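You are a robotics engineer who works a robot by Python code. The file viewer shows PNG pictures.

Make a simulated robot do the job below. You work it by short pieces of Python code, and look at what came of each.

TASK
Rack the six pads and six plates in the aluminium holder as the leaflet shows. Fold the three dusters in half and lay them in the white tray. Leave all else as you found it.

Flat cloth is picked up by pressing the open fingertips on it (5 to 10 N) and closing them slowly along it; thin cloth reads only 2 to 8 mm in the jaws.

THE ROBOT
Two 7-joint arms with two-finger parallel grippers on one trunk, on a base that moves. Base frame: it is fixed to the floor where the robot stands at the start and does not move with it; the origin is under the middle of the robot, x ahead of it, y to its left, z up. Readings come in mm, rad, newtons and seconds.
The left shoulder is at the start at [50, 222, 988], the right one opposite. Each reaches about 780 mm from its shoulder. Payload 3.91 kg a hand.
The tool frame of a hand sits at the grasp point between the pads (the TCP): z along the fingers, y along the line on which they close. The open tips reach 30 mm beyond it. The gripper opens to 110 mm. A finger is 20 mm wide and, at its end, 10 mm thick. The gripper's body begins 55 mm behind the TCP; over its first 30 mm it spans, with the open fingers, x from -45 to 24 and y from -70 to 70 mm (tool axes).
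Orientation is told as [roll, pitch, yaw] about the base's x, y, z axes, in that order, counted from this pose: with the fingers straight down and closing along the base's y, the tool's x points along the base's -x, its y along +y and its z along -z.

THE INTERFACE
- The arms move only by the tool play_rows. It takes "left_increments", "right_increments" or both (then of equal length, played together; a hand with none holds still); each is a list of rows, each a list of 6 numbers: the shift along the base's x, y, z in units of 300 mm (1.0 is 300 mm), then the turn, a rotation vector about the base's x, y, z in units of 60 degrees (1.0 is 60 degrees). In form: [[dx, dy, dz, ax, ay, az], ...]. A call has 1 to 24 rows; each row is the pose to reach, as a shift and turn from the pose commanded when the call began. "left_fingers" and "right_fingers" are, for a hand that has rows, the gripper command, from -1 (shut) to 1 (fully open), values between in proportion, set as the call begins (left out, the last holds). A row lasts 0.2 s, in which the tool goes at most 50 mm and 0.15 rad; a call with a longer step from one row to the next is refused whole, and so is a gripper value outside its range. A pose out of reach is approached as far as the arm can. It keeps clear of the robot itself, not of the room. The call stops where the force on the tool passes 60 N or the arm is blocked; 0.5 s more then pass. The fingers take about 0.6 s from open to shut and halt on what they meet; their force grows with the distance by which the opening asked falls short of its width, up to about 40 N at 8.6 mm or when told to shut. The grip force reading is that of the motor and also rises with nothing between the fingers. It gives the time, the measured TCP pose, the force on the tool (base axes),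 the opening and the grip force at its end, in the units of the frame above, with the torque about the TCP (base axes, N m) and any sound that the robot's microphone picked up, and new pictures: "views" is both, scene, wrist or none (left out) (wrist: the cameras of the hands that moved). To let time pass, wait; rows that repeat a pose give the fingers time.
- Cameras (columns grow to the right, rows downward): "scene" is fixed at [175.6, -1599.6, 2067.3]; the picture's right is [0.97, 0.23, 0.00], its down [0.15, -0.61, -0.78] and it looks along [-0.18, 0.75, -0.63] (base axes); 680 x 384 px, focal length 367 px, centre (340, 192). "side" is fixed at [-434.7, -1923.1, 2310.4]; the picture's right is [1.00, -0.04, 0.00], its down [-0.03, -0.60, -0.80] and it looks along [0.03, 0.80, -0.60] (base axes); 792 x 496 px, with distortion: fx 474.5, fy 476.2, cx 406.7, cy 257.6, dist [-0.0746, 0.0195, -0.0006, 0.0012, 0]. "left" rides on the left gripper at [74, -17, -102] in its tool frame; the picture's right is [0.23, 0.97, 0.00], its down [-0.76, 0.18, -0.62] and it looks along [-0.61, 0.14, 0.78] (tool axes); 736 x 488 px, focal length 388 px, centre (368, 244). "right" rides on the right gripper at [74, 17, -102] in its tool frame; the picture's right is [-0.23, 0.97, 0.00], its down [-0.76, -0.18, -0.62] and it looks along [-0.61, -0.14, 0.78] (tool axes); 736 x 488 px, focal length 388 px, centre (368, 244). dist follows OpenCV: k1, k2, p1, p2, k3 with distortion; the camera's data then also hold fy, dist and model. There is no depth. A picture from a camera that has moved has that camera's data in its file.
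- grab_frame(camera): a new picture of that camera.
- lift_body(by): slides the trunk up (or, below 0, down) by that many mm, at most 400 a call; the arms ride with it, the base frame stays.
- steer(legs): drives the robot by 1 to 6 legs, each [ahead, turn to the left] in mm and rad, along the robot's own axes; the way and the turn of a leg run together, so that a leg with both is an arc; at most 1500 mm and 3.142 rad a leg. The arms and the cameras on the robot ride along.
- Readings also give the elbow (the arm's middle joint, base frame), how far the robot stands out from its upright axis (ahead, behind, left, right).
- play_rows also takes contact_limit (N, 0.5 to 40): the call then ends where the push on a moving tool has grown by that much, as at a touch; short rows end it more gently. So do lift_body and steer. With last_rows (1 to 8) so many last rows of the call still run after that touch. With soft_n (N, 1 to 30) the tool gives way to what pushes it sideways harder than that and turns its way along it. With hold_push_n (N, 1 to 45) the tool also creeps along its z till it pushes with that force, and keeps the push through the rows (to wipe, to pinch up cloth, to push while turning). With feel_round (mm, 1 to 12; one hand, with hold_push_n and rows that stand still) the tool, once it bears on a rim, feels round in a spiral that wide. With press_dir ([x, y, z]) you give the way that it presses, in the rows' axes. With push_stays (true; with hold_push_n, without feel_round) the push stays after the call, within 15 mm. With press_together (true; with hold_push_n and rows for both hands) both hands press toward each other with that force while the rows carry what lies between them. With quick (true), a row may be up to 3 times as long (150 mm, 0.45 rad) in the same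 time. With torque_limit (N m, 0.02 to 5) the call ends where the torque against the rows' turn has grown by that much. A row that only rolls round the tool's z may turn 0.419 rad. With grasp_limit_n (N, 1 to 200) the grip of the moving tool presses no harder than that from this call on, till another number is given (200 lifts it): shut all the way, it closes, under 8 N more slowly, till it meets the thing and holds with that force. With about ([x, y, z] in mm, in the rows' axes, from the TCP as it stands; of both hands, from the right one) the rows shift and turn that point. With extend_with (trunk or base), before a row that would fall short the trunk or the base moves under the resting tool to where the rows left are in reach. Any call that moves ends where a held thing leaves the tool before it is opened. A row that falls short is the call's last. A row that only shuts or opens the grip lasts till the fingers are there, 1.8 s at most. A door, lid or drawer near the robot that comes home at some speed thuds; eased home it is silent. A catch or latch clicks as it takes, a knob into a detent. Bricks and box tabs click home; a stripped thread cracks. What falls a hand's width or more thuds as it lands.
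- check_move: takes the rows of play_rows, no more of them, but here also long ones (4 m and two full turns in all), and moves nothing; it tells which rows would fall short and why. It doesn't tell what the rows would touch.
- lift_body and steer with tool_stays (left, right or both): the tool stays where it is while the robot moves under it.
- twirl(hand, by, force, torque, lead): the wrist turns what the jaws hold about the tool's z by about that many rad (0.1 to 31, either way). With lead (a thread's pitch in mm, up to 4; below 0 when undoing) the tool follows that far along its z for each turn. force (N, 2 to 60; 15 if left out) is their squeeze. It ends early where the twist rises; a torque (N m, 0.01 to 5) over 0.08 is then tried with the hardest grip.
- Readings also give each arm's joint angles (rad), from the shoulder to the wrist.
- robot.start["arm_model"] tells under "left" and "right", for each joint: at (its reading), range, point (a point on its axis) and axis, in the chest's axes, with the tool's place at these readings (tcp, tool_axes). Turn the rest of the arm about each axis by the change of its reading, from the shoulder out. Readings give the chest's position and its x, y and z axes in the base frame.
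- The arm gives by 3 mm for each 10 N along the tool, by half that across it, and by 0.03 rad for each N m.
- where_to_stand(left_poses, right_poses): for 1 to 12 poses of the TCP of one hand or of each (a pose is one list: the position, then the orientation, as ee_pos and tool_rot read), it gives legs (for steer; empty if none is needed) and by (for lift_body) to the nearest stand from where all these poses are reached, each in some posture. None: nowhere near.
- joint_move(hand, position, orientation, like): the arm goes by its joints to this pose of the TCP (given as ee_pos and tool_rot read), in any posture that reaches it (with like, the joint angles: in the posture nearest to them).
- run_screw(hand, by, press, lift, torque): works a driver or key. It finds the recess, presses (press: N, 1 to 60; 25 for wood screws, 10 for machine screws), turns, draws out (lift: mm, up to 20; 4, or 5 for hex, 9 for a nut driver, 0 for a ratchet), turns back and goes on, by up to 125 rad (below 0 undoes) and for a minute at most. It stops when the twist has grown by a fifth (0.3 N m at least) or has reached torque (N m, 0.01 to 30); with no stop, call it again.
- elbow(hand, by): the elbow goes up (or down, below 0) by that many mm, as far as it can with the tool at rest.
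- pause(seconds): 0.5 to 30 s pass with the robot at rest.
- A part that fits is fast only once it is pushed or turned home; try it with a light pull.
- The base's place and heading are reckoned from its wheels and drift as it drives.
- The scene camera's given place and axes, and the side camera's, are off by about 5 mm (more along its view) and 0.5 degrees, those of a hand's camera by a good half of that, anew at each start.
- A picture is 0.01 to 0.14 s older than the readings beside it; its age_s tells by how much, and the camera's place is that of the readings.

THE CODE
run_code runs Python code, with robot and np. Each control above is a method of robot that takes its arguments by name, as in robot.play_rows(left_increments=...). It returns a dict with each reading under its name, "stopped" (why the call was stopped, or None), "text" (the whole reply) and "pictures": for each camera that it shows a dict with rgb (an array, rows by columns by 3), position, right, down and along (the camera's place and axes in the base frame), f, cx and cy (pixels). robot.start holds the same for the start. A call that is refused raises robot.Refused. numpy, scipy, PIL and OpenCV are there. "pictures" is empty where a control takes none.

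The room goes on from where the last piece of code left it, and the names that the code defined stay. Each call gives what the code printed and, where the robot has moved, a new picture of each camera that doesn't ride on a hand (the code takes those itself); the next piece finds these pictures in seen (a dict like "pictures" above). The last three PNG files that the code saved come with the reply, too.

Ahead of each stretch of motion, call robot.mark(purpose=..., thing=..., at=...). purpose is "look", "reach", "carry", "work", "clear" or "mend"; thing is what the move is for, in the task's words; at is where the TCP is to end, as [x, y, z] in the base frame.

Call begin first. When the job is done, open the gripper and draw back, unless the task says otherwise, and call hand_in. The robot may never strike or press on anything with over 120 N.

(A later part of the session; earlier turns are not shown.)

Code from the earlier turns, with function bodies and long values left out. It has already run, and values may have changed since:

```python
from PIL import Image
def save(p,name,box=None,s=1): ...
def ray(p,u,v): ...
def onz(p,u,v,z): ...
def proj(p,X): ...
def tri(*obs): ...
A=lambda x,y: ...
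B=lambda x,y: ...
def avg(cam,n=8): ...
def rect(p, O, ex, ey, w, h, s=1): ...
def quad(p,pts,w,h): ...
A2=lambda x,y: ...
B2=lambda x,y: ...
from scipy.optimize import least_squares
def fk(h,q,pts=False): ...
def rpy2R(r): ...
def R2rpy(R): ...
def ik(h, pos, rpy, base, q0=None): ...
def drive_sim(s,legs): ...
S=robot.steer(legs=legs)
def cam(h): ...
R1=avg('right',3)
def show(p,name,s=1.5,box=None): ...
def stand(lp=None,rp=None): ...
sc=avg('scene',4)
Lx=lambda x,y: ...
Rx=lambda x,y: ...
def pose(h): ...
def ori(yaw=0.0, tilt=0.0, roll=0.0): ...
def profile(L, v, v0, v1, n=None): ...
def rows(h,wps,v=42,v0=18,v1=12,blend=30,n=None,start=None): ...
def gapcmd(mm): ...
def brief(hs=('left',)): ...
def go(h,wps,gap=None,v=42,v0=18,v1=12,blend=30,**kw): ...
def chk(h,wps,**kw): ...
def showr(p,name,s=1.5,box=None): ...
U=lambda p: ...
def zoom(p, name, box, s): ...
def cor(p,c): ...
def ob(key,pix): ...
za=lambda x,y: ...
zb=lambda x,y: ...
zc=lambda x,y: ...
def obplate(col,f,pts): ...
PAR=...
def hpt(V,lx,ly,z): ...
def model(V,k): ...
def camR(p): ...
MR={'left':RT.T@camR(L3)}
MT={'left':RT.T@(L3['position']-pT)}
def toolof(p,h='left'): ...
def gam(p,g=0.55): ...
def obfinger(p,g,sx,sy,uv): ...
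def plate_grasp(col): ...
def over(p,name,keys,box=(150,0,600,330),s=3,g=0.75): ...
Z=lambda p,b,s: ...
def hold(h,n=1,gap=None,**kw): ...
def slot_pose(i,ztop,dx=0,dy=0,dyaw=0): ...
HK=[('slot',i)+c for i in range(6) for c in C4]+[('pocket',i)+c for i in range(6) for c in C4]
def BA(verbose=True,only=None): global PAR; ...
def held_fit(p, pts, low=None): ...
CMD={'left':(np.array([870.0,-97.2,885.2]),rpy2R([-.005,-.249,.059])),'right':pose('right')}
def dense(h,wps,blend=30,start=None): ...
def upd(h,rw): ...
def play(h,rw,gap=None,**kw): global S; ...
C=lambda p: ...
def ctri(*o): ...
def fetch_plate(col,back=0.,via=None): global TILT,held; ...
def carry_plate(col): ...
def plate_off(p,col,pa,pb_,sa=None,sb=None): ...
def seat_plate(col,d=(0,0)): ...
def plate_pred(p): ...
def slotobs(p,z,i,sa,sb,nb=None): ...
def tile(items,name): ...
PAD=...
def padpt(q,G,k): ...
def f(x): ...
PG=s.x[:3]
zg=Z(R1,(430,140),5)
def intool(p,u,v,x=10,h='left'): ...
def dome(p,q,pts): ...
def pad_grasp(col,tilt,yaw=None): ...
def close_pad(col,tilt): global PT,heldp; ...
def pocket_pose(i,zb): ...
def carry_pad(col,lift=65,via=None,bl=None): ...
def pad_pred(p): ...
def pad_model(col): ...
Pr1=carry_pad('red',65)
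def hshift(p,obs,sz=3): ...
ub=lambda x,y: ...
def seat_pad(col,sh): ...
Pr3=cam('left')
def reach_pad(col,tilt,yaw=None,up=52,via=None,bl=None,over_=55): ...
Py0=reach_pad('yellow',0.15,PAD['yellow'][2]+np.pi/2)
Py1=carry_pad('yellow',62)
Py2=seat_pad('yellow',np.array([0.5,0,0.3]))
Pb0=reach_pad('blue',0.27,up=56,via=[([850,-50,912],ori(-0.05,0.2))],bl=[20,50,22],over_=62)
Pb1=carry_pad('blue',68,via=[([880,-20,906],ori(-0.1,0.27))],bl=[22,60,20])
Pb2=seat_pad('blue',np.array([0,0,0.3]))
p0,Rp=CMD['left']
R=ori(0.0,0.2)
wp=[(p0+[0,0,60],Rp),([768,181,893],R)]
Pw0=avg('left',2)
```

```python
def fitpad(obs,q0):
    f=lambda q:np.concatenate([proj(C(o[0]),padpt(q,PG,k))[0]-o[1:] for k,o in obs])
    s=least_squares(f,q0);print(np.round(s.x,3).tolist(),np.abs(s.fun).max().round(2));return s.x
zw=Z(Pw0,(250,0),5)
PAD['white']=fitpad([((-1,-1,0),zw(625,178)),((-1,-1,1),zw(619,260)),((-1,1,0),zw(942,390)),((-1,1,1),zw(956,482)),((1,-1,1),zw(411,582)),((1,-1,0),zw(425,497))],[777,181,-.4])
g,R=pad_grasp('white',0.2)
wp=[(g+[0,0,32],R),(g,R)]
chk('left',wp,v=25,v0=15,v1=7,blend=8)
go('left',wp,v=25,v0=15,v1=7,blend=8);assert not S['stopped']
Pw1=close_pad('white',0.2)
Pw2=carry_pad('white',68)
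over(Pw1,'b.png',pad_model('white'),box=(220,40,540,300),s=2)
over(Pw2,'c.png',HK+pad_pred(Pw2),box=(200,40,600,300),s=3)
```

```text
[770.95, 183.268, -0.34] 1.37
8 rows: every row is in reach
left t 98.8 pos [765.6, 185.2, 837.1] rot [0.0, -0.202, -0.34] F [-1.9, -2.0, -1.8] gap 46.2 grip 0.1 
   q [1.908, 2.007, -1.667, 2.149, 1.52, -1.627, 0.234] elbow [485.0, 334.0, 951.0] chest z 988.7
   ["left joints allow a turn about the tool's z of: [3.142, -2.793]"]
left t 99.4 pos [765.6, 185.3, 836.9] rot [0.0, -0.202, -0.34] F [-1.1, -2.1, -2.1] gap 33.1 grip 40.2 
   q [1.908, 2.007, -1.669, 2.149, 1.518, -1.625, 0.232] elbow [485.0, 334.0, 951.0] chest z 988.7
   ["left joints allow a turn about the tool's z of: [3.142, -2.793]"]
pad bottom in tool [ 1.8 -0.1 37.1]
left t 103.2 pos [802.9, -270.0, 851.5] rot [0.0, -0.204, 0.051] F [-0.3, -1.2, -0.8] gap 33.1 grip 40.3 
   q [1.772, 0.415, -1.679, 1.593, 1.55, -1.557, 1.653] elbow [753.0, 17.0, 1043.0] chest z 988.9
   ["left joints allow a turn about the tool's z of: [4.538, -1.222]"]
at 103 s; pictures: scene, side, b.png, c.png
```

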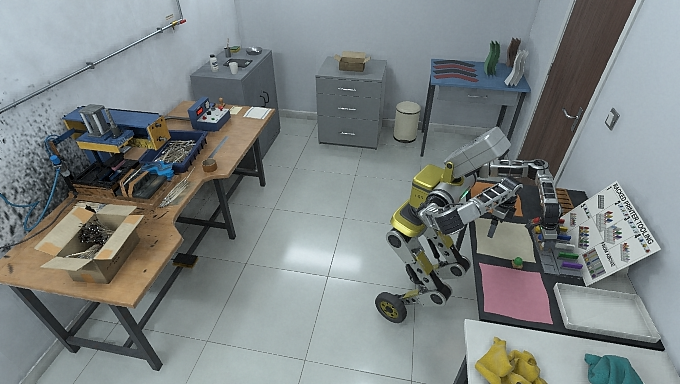

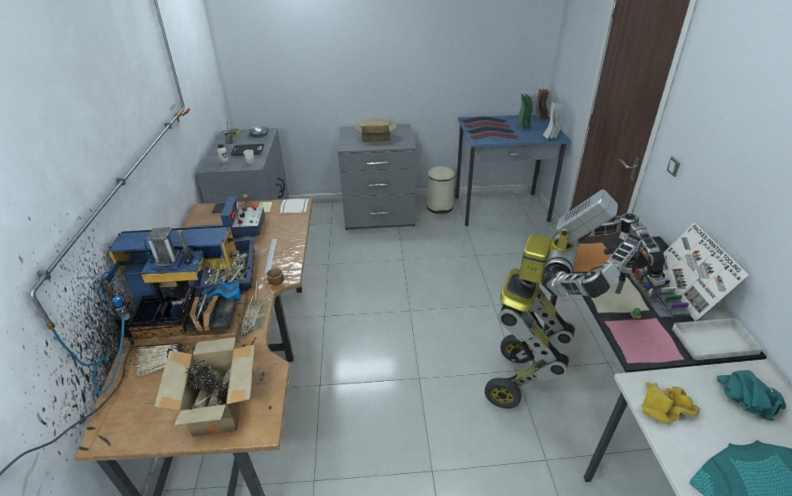

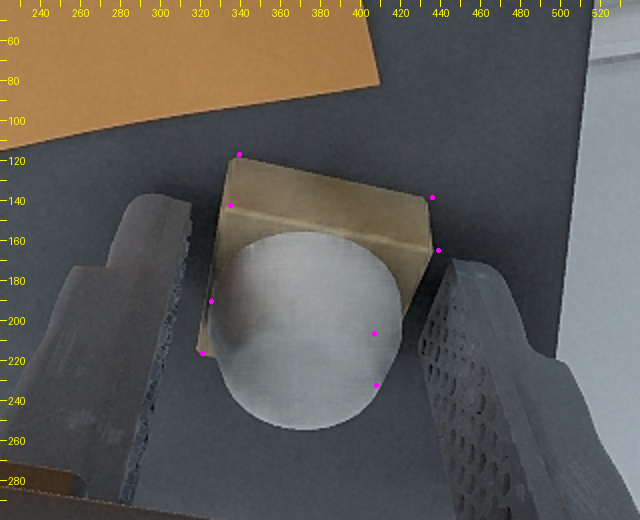

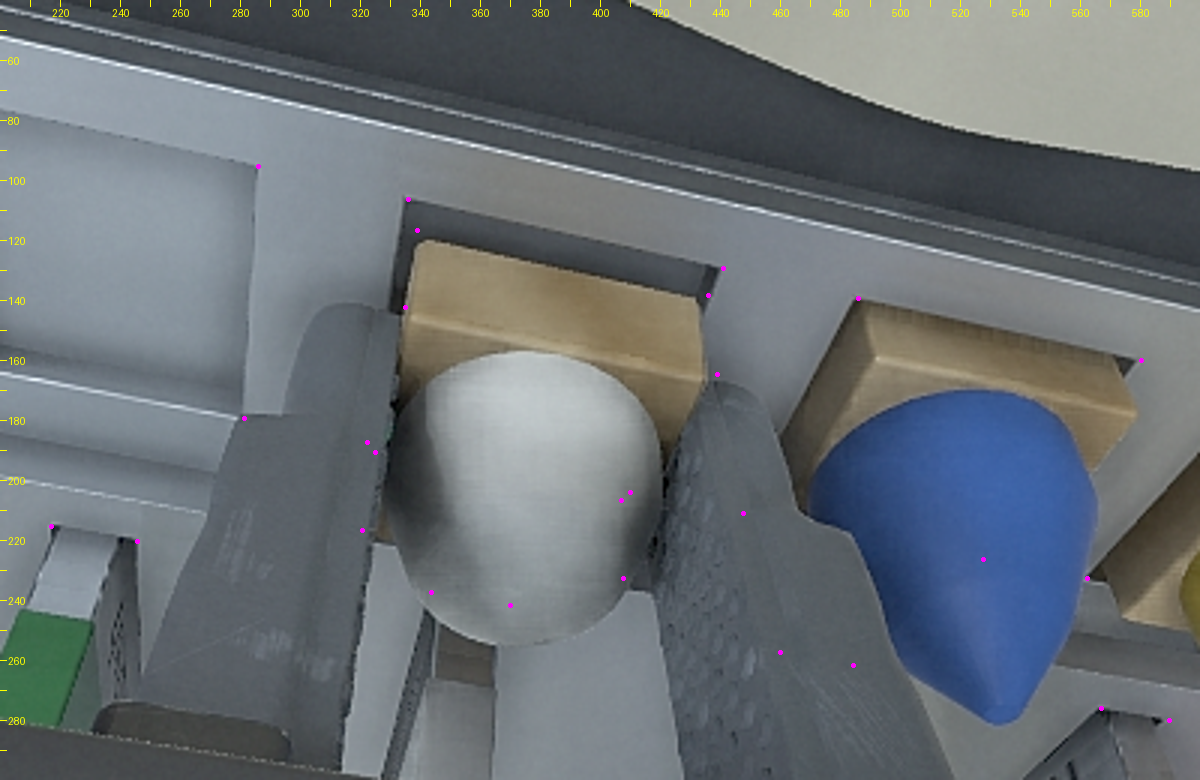

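```python
Pw3=seat_pad('white',np.array([-0.4,0.2,0.3]))
def rows2(wl,wr,v=42,v0=14,v1=9,bl=25,br=25,n=None):
    sl=dense('left',wl,bl)[1][-1] if wl else 0;sr=dense('right',wr,br)[1][-1] if wr else 0
    u=profile(max(sl,sr),v,v0,v1,n);out=[]
    for h,w,b in (('left',wl,bl),('right',wr,br)):
        if not w: out.append([[0.]*6]*len(u));continue
        D,s=dense(h,w,b);X=np.stack([np.interp(u*s[-1],s,D[:,k]) for k in range(6)],1)
        out.append(np.c_[X[:,:3]/300,X[:,3:]/333/(np.pi/3)].tolist())
    return out
def play2(rl,rr,gl=None,gr=None,**kw):
    global S
    a={'left_increments':rl,'right_increments':rr}
    if gl is not None:a['left_fingers']=gapcmd(gl)
    if gr is not None:a['right_fingers']=gapcmd(gr)
    S=robot.play_rows(**a,**kw);upd('left',rl);upd('right',rr);brief(('left','right'));return S
def chk2(rl,rr): 
    t=robot.check_move(left_increments=rl,right_increments=rr)['text'];print(len(rl),'rows:',t);return 'every row is in reach' in t
g,R=pad_grasp('purple',0.25);p0,Rp=CMD['left']
CMD['right']=pose('right')
rl,rr=rows2([(p0+[0,0,62],Rp),(g+[0,0,64],R),(g,R)],[([672,-394,897],ori(0.11,0.25))],bl=22)
assert chk2(rl,rr)
robot.mark(purpose='reach',thing='the green pad and the purple pad',at=[678,-393,837])
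play2(rl,rr,46,52)
Pg0=avg('right',3);Pp0=avg('left',2)
over(Pw3,'a.png',HK,box=(200,40,600,300),s=2)
over(Pp0,'b.png',pad_model('purple'),box=(220,40,540,300),s=2)
zoom(gam(Pg0,0.75),'c.png',(220,0,736,330),3)
```

```text
to pocket [ 0.   0.3 -3.7]
left t 104.2 pos [803.0, -270.0, 842.3] rot [0.002, -0.203, 0.049] F [0.1, -2.2, -2.0] gap 33.1 grip 39.8 
   q [1.756, 0.415, -1.686, 1.597, 1.536, -1.545, 1.658] elbow [754.0, 16.0, 1038.0] chest z 988.9
   ["left joints allow a turn about the tool's z of: [4.538, -1.222]"]
depth in pocket 5.458222001184367
left t 104.7 pos [803.0, -269.9, 842.3] rot [0.002, -0.203, 0.049] F [-0.3, -1.4, -1.1] gap 39.1 grip 0.2 
   q [1.756, 0.415, -1.688, 1.597, 1.536, -1.545, 1.658] elbow [754.0, 16.0, 1038.0] chest z 988.9
   ["left joints allow a turn about the tool's z of: [4.538, -1.222]"]
12 rows: every row is in reach
left t 107.5 pos [862.2, -6.9, 837.2] rot [0.003, -0.251, 0.365] F [-0.7, -1.8, -1.7] gap 46.2 grip 0.1 
   q [1.794, 1.197, -1.73, 1.937, 1.412, -1.581, 1.527] elbow [687.0, 232.0, 1014.0] chest z 989.1
right t 107.5 pos [672.0, -394.3, 897.0] rot [0.005, -0.25, 0.106] F [-0.8, -0.3, -0.3] gap 52.0 grip 0.0 
   q [2.086, 0.599, -1.861, 1.936, -1.337, 1.251, -2.395] elbow [416.0, -597.0, 1111.0] chest z 989.1
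   ["left joints allow a turn about the tool's z of: [4.538, -1.396]", "right joints allow a turn about the tool's z of: [5.76, -0.524]"]
at 108 s; pictures: scene, side, a.png, b.png, c.png
```

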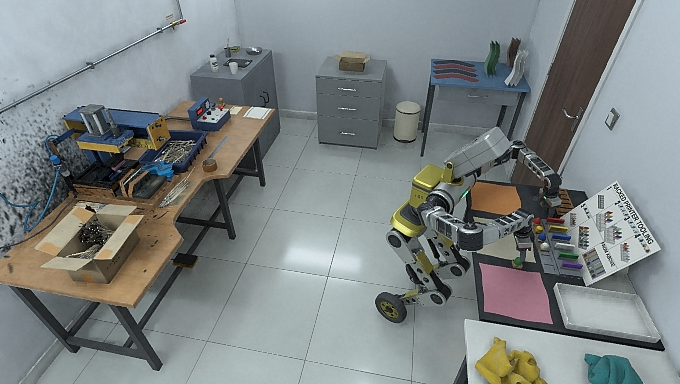

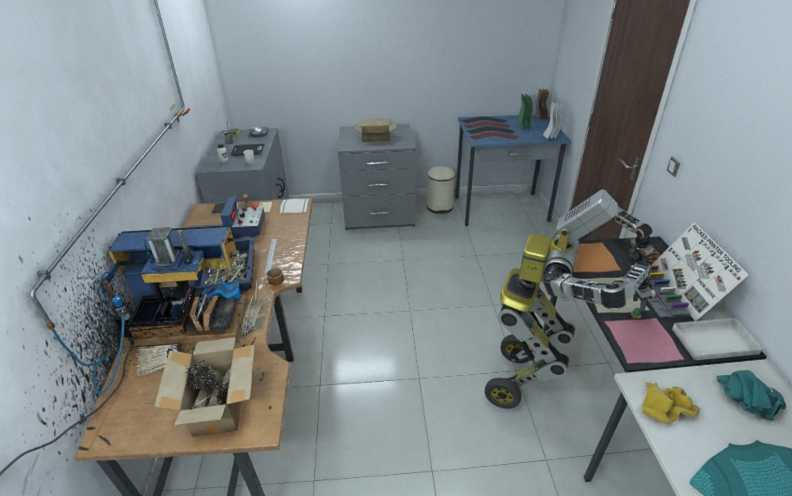

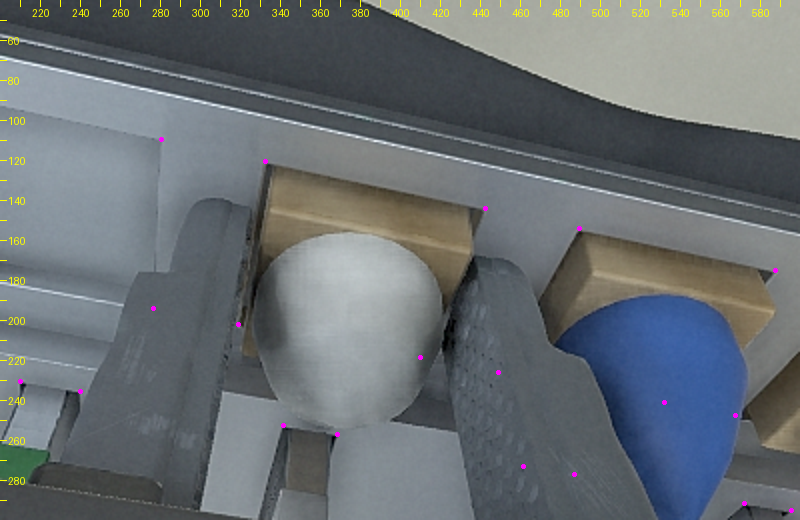

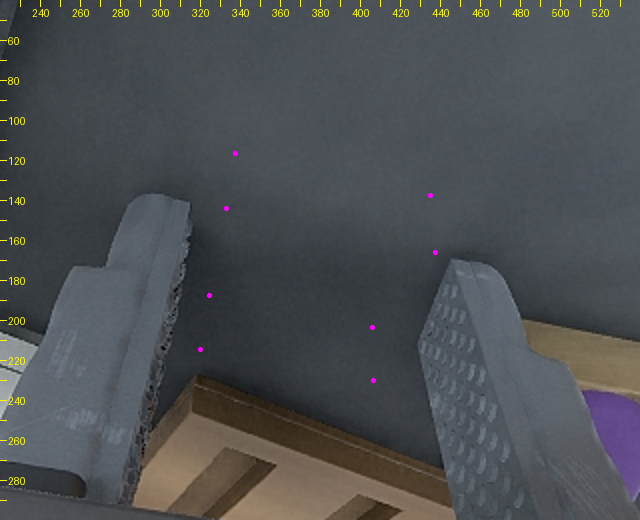

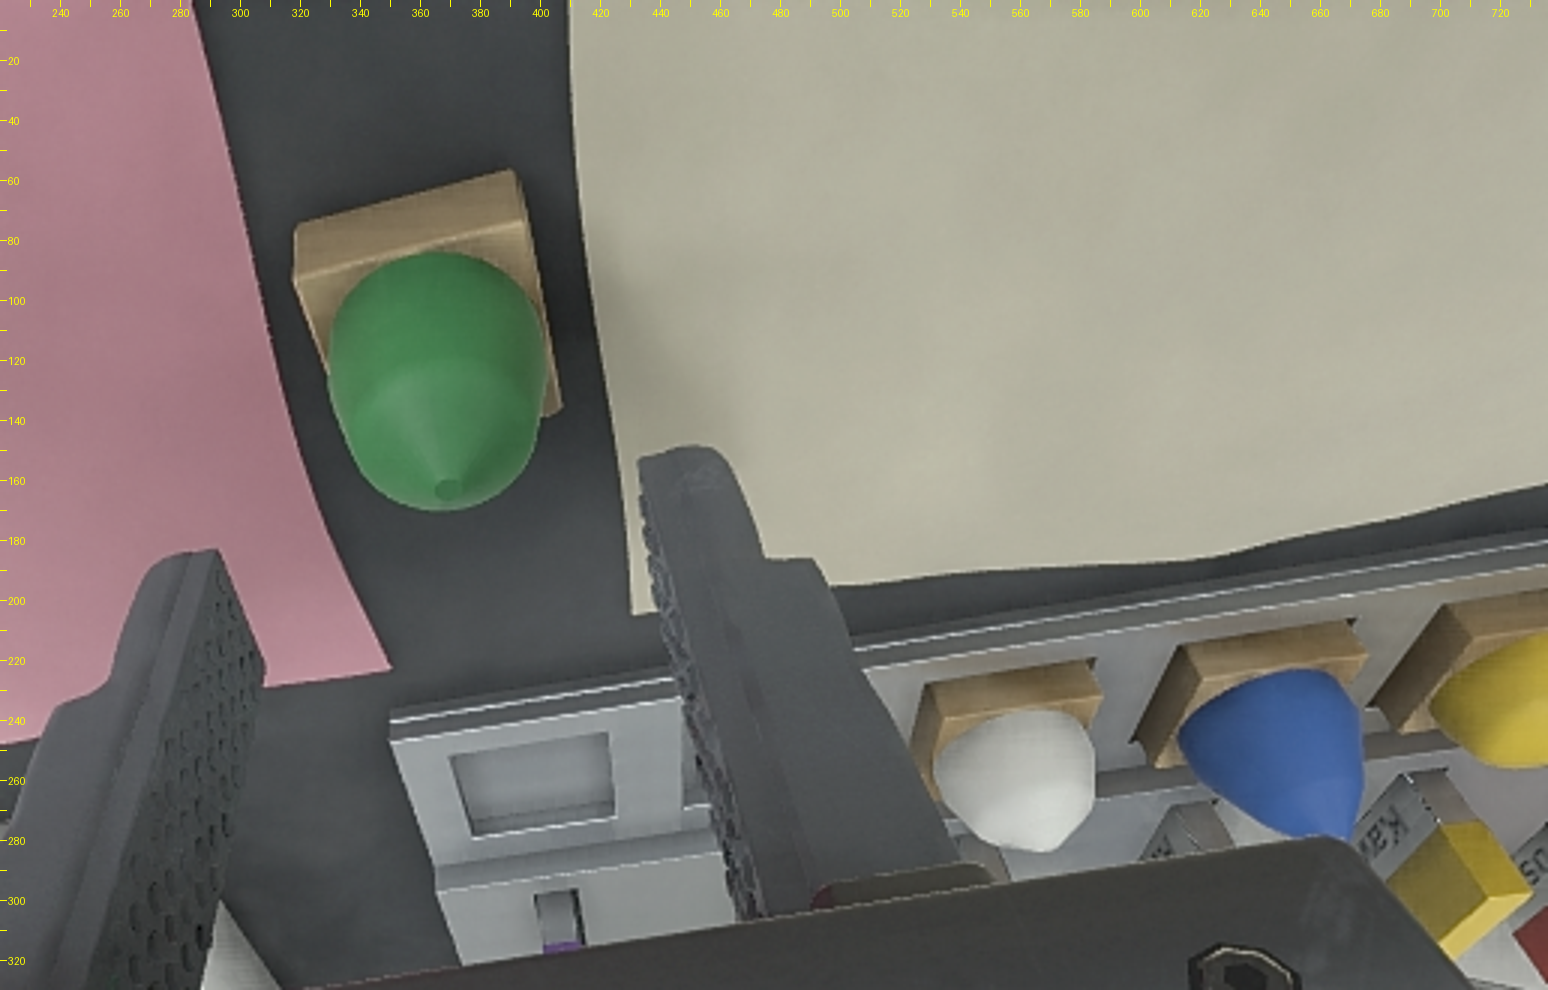

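```python
over(Pp0,'a.png',pad_model('purple'),box=(150,60,736,340),s=3)
ims=[]
for p in (Pr1,Pr3,Py0,Py1,Py2,Pb1):
    over(p,'tmp_.bmp',pad_model('purple'),box=(0,0,736,360),s=1);ims.append(np.array(Image.open('tmp_.bmp')))
Image.fromarray(np.vstack([np.hstack(ims[i:i+2]) for i in (0,2,4)])).save('b.png')
sd2=avg('side',3);sc2=avg('scene',3)
tile([(sc,(510,170,600,240),8),(sc2,(510,170,600,240),8)],'c.png')
```

```text
at 108 s; pictures: a.png, b.png, c.png
```

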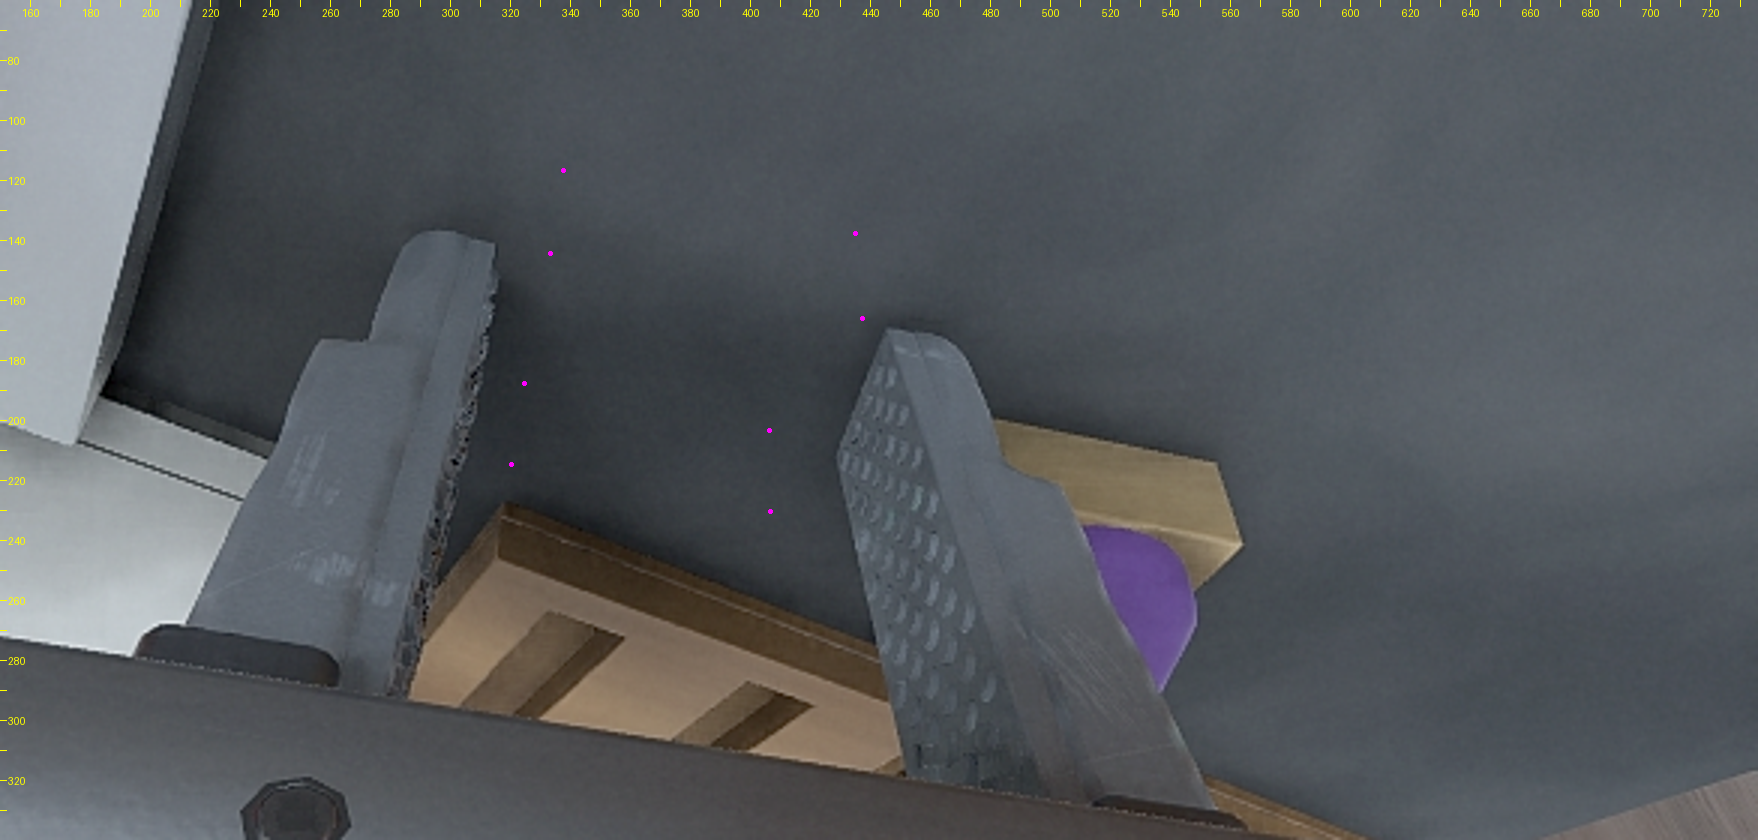

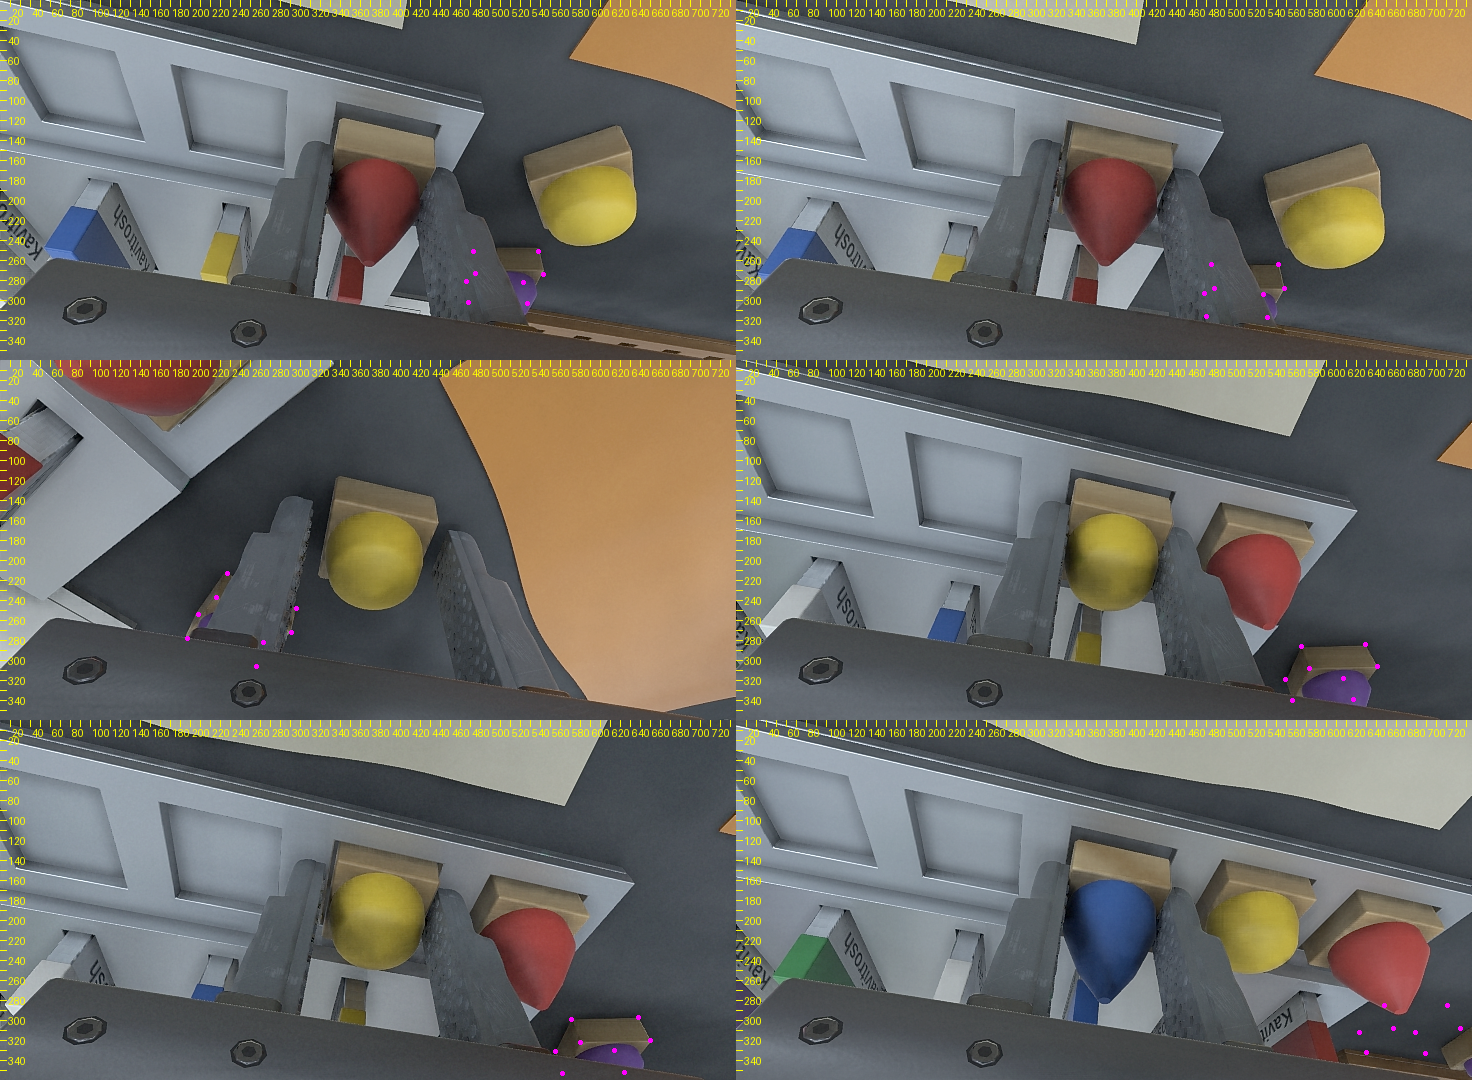

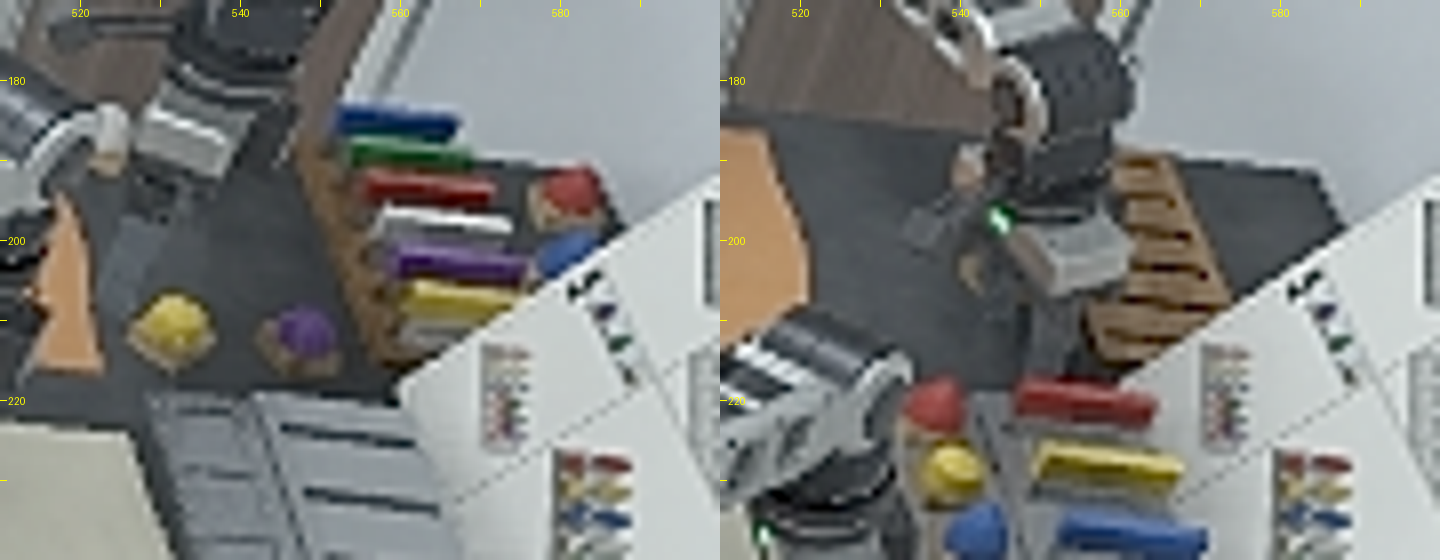

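```python
zp=Z(Pp0,(150,60),3);cp=C(Pp0)
a=onz(cp,*zp(1217,462)[1:],PG[1]);b=onz(cp,*zp(993,418)[1:],PG[1]);a2=onz(cp,*zp(1243,545)[1:],PG[2]);b2=onz(cp,*zp(1050,511)[1:],PG[2]);print(a,b,a2,b2)
e=((a-b)+(a2-b2))[:2];e/=np.linalg.norm(e);n=np.array([e[1],-e[0]]);c=(a+a2)[:2]/2-e*17.4+n*17.5
PAD['purple']=np.r_[c,np.arctan2(n[1],n[0])];print(np.round(PAD['purple'],3).tolist())
zg0=Z(Pg0,(220,0),3)
RO=[(('pocket',5,-1,-1),zg0(450,756)),(('pocket',5,-1,1),zg0(609,732)),(('pocket',5,1,1),zg0(616,816)),(('pocket',5,1,-1),zg0(472,837)),(('pocket',3,-1,1),zg0(1096,657)),(('pocket',2,-1,1),zg0(1356,617)),(('pocket',2,1,-1),zg0(1129,742)),(('slot',5,-1,-1),zg0(534,893)),(('slot',5,-1,1),zg0(579,888)),(('slot',1,-1,1),zg0(1447,769))]
RF=[(52.,1,1,zg0(638,459)),(52.,1,-1,zg0(217,549)),(52.,-1,-1,zg0(266,672)),(109.9,1,1,Rx(772,203)),(109.9,1,-1,Rx(334,297)),(109.9,-1,-1,Rx(365,352))]
GO=[((-1,-1,0),zg0(296,225)),((-1,1,0),zg0(515,168)),((-1,-1,1),zg0(293,279)),((-1,1,1),zg0(525,221)),((1,1,1),zg0(564,409)),((-1,1,1),zg(227,93)),((-1,-1,1),zg(67,213)),((1,1,1),zg(337,212)),((-1,1,0),zg(208,52)),((-1,-1,0),zg(58,180))]
pT2,RT2=pose('right');MR['right']=RT2.T@camR(Pg0);MT['right']=RT2.T@(Pg0['position']-pT2);print(MT['right'])
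def f(x):
    c=x[:6];r=[proj(cor(o[0],c),model(PAR,k)+x[9:12])[0]-o[1:] for k,o in RO]
    for g,sx,sy,o in RF:
        t,R=toolof(o[0],'right');r.append(proj(cor(o[0],c),t+R@[sx*PAR['fing'][0],sy*(g+PAR['fing'][1])/2,PAR['fing'][2]])[0]-o[1:])
    r+=[proj(cor(o[0],c),padpt(x[6:9],PG,k))[0]-o[1:] for k,o in GO]
    return np.concatenate(r+[c/[3,3,3,5,5,5]*0.6,x[9:12]/1.0*0.6])
s=least_squares(f,np.r_[np.zeros(6),685,-392,.11,0,0,0]);RC=s.x[:6];PAD['green']=s.x[6:9];print(RC,np.round(PAD['green'],3).tolist(),s.x[9:]);print(s.fun[:-9].reshape(-1,2).T)
def C(p):
    # choose the hand by the mount's side
    return cor(p,RC if p.get('hand')=='right' else PAR['cam'])
for p in (R1,Pg0):p['hand']='right'
_avg=avg
def avg(c,n=2):
    p=_avg(c,n);p['hand']=c;return p
def cam(h): return avg(h,1)
def over(p,name,keys,box=(150,0,600,330),s=3,g=0.75):
    from PIL import ImageDraw
    zoom(gam(p,g),name,box,s);im=Image.open(name);d=ImageDraw.Draw(im);cp=C(p)
    for k in keys:
        X=model(PAR,k) if isinstance(k,tuple) else k
        u,v=(proj(cp,X)[0]-box[:2])*s;d.ellipse([u-2,v-2,u+2,v+2],fill=(255,0,255))
    im.save(name)
```

```text
[846.3  73.3 800.2] [858.7  41.4 800.2] [846.5  73.4 815.1] [856.9  47.5 815.1]
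[869.066, 63.628, 0.377]
[  73.2   16.7 -102.9]
[ 1.4 -3.7 -0.7 -2.7 -3.9 -1.6] [682.518, -391.218, 0.125] [ 1.4 -0.3 -0.7]
[[-0.3 -0.3  0.4  0.5  0.1  0.2 -0.9 -0.1 -0.3  0.9  0.2 -0.6 -0.2 -0.1 -0.   0.7  0.3 -0.   0.7 -0.1 -0.3 -0.6  0.3 -0.4 -0.2 -0.3]
 [-0.4 -0.4  0.3  0.2 -0.   0.2  0.6  0.2 -0.2 -0.5 -0.2 -0.5 -0.3  0.3 -0.9  1.5  0.6 -0.1  0.1 -0.7  0.6 -0.3  0.2  0.3  0.6 -1. ]]
at 108 s; pictures: none, as the robot has not moved
```

```python
gl,Rl=pad_grasp('purple',0.25);gr,Rr=pad_grasp('green',0.25);p0,Rp=CMD['left']
rl,rr=rows2([(p0+[0,0,52],Rp),(gl+[0,0,52],Rl),(gl,Rl)],[(gr+[0,0,35],Rr),(gr,Rr)],v=32,bl=18,br=12,v1=7)
assert chk2(rl,rr)
robot.mark(purpose='mend',thing='the purple pad, which has shifted, and the green pad',at=gl.tolist())
play2(rl,rr,46,48)
Pg1=avg('right',2);Pp1=avg('left',2)
over(Pp1,'a.png',pad_model('purple'),box=(220,40,540,300),s=3)
over(Pg1,'b.png',pad_model('green'),box=(220,40,540,300),s=3)
```

```text
8 rows: every row is in reach
left t 109.5 pos [862.2, 60.9, 837.3] rot [0.002, -0.251, 0.372] F [-0.3, -1.7, -2.2] gap 46.2 grip 0.1 
   q [1.778, 1.398, -1.689, 1.96, 1.389, -1.587, 1.358] elbow [645.0, 273.0, 1001.0] chest z 988.8
right t 109.5 pos [675.1, -392.0, 837.7] rot [-0.002, -0.25, 0.126] F [-1.6, -0.2, 0.0] gap 48.1 grip 0.1 
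   q [1.991, 0.574, -1.944, 1.969, -1.477, 1.14, -2.344] elbow [431.0, -597.0, 1088.0] chest z 988.8
   ["left joints allow a turn about the tool's z of: [4.363, -1.571]", "right joints allow a turn about the tool's z of: [5.585, -0.524]"]
at 109 s; pictures: scene, side, a.png, b.png
```

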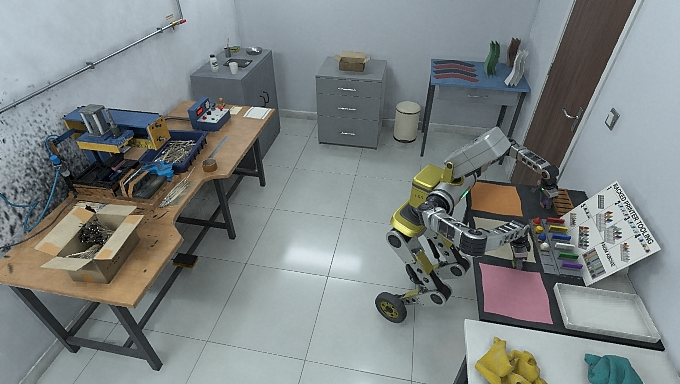

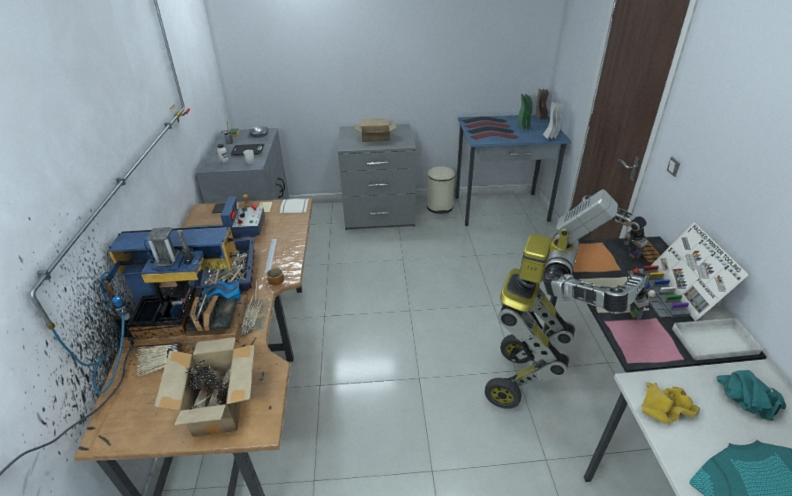

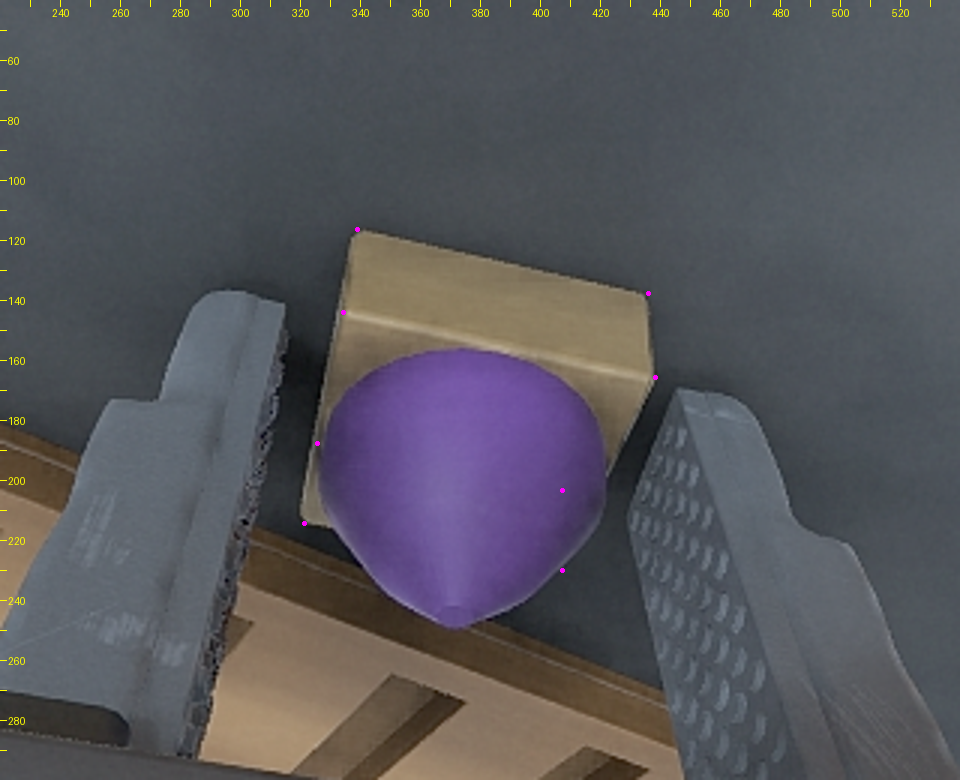

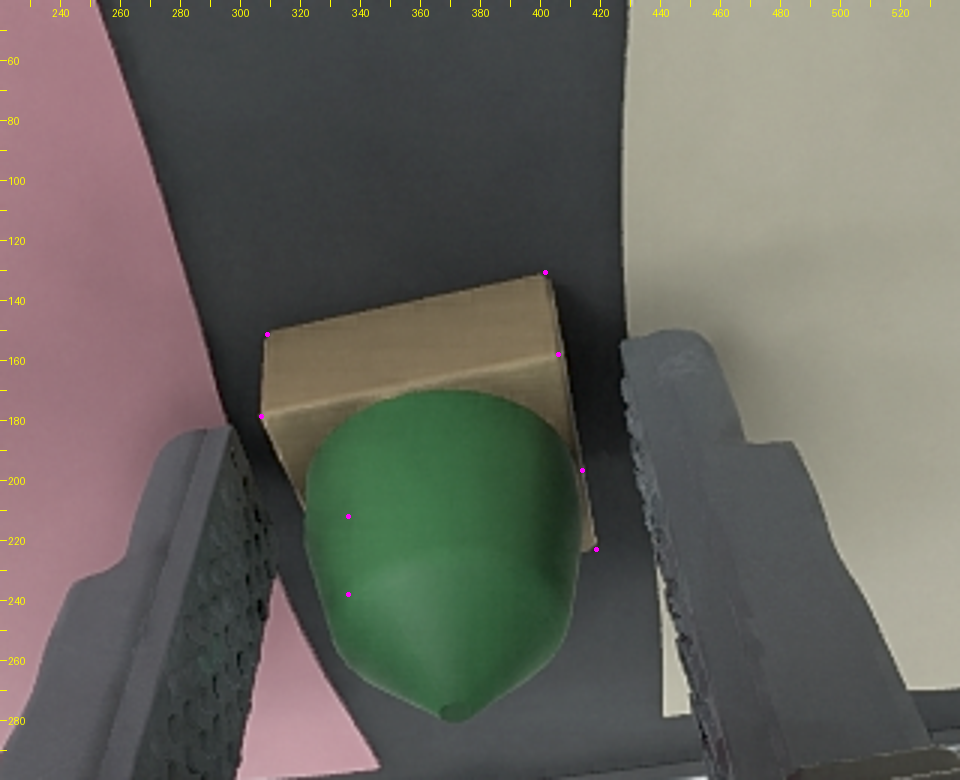

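```python
robot.mark(purpose='reach',thing='the green pad and the purple pad',at=gr.tolist())
play2([[0]*6],[[0]*6],0,0)
HP={}
for h,col in (('left','purple'),('right','green')):
    pg,Rg=pose(h);q=PAD[col];HP[h]=Rg.T@(np.array([q[0],q[1],PG[1]])-pg);print(HP[h]);HP[h][1]=0
    assert 31<S[h+'_finger_gap']<37.5
PT=0.25;heldp=HP['right']
t,R=pocket_pose(4,PAR['hold'][8]+5);t=t+[1.2,-0.3,0];p0,Rp=CMD['right']
wp=[(p0+[0,0,40],Rp),(t+[0,0,26],R),(t,R)]
chk('right',wp,blend=18,v0=12,v1=6)
robot.mark(purpose='carry',thing='the green pad',at=(t-[0,0,10]).tolist())
go('right',wp,blend=18,v0=12,v1=6)
Pg2=avg('right',2)
def pad_pred(p):
    t,R=toolof(p,p.get('hand','left'));Rp=R@ori(0,PT).T
    return [t+R@heldp+Rp@[sx*PG[0]/2,sy*PG[0]/2,dz] for sx in (-1,1) for sy in (-1,1) for dz in (0,15)]
over(Pg2,'a.png',HK+pad_pred(Pg2),box=(160,40,600,320),s=3)
```

```text
left t 110.4 pos [862.1, 60.9, 837.2] rot [0.002, -0.251, 0.372] F [-0.1, -1.9, -1.4] gap 33.1 grip 39.9 
   q [1.777, 1.398, -1.689, 1.962, 1.389, -1.587, 1.358] elbow [645.0, 273.0, 1001.0] chest z 988.8
right t 110.4 pos [675.0, -392.1, 837.7] rot [-0.002, -0.25, 0.126] F [-1.8, 0.1, 0.2] gap 33.1 grip 39.9 
   q [1.991, 0.574, -1.944, 1.969, -1.477, 1.14, -2.344] elbow [431.0, -597.0, 1088.0] chest z 988.8
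   ["left joints allow a turn about the tool's z of: [4.363, -1.571]", "right joints allow a turn about the tool's z of: [5.585, -0.524]"]
[ 1.9 -0.1 37.7]
[ 2.   0.  38.2]
8 rows: every row is in reach
right t 112.5 pos [806.3, -326.5, 853.1] rot [0.002, -0.246, 0.059] F [-2.5, -0.5, -0.3] gap 33.1 grip 40.1 
   q [1.883, 0.11, -1.864, 1.306, -1.351, 1.218, -2.477] elbow [527.0, -496.0, 1074.0] chest z 988.4
   ["right joints allow a turn about the tool's z of: [5.76, -0.524]"]
at 112 s; pictures: scene, side, a.png
```

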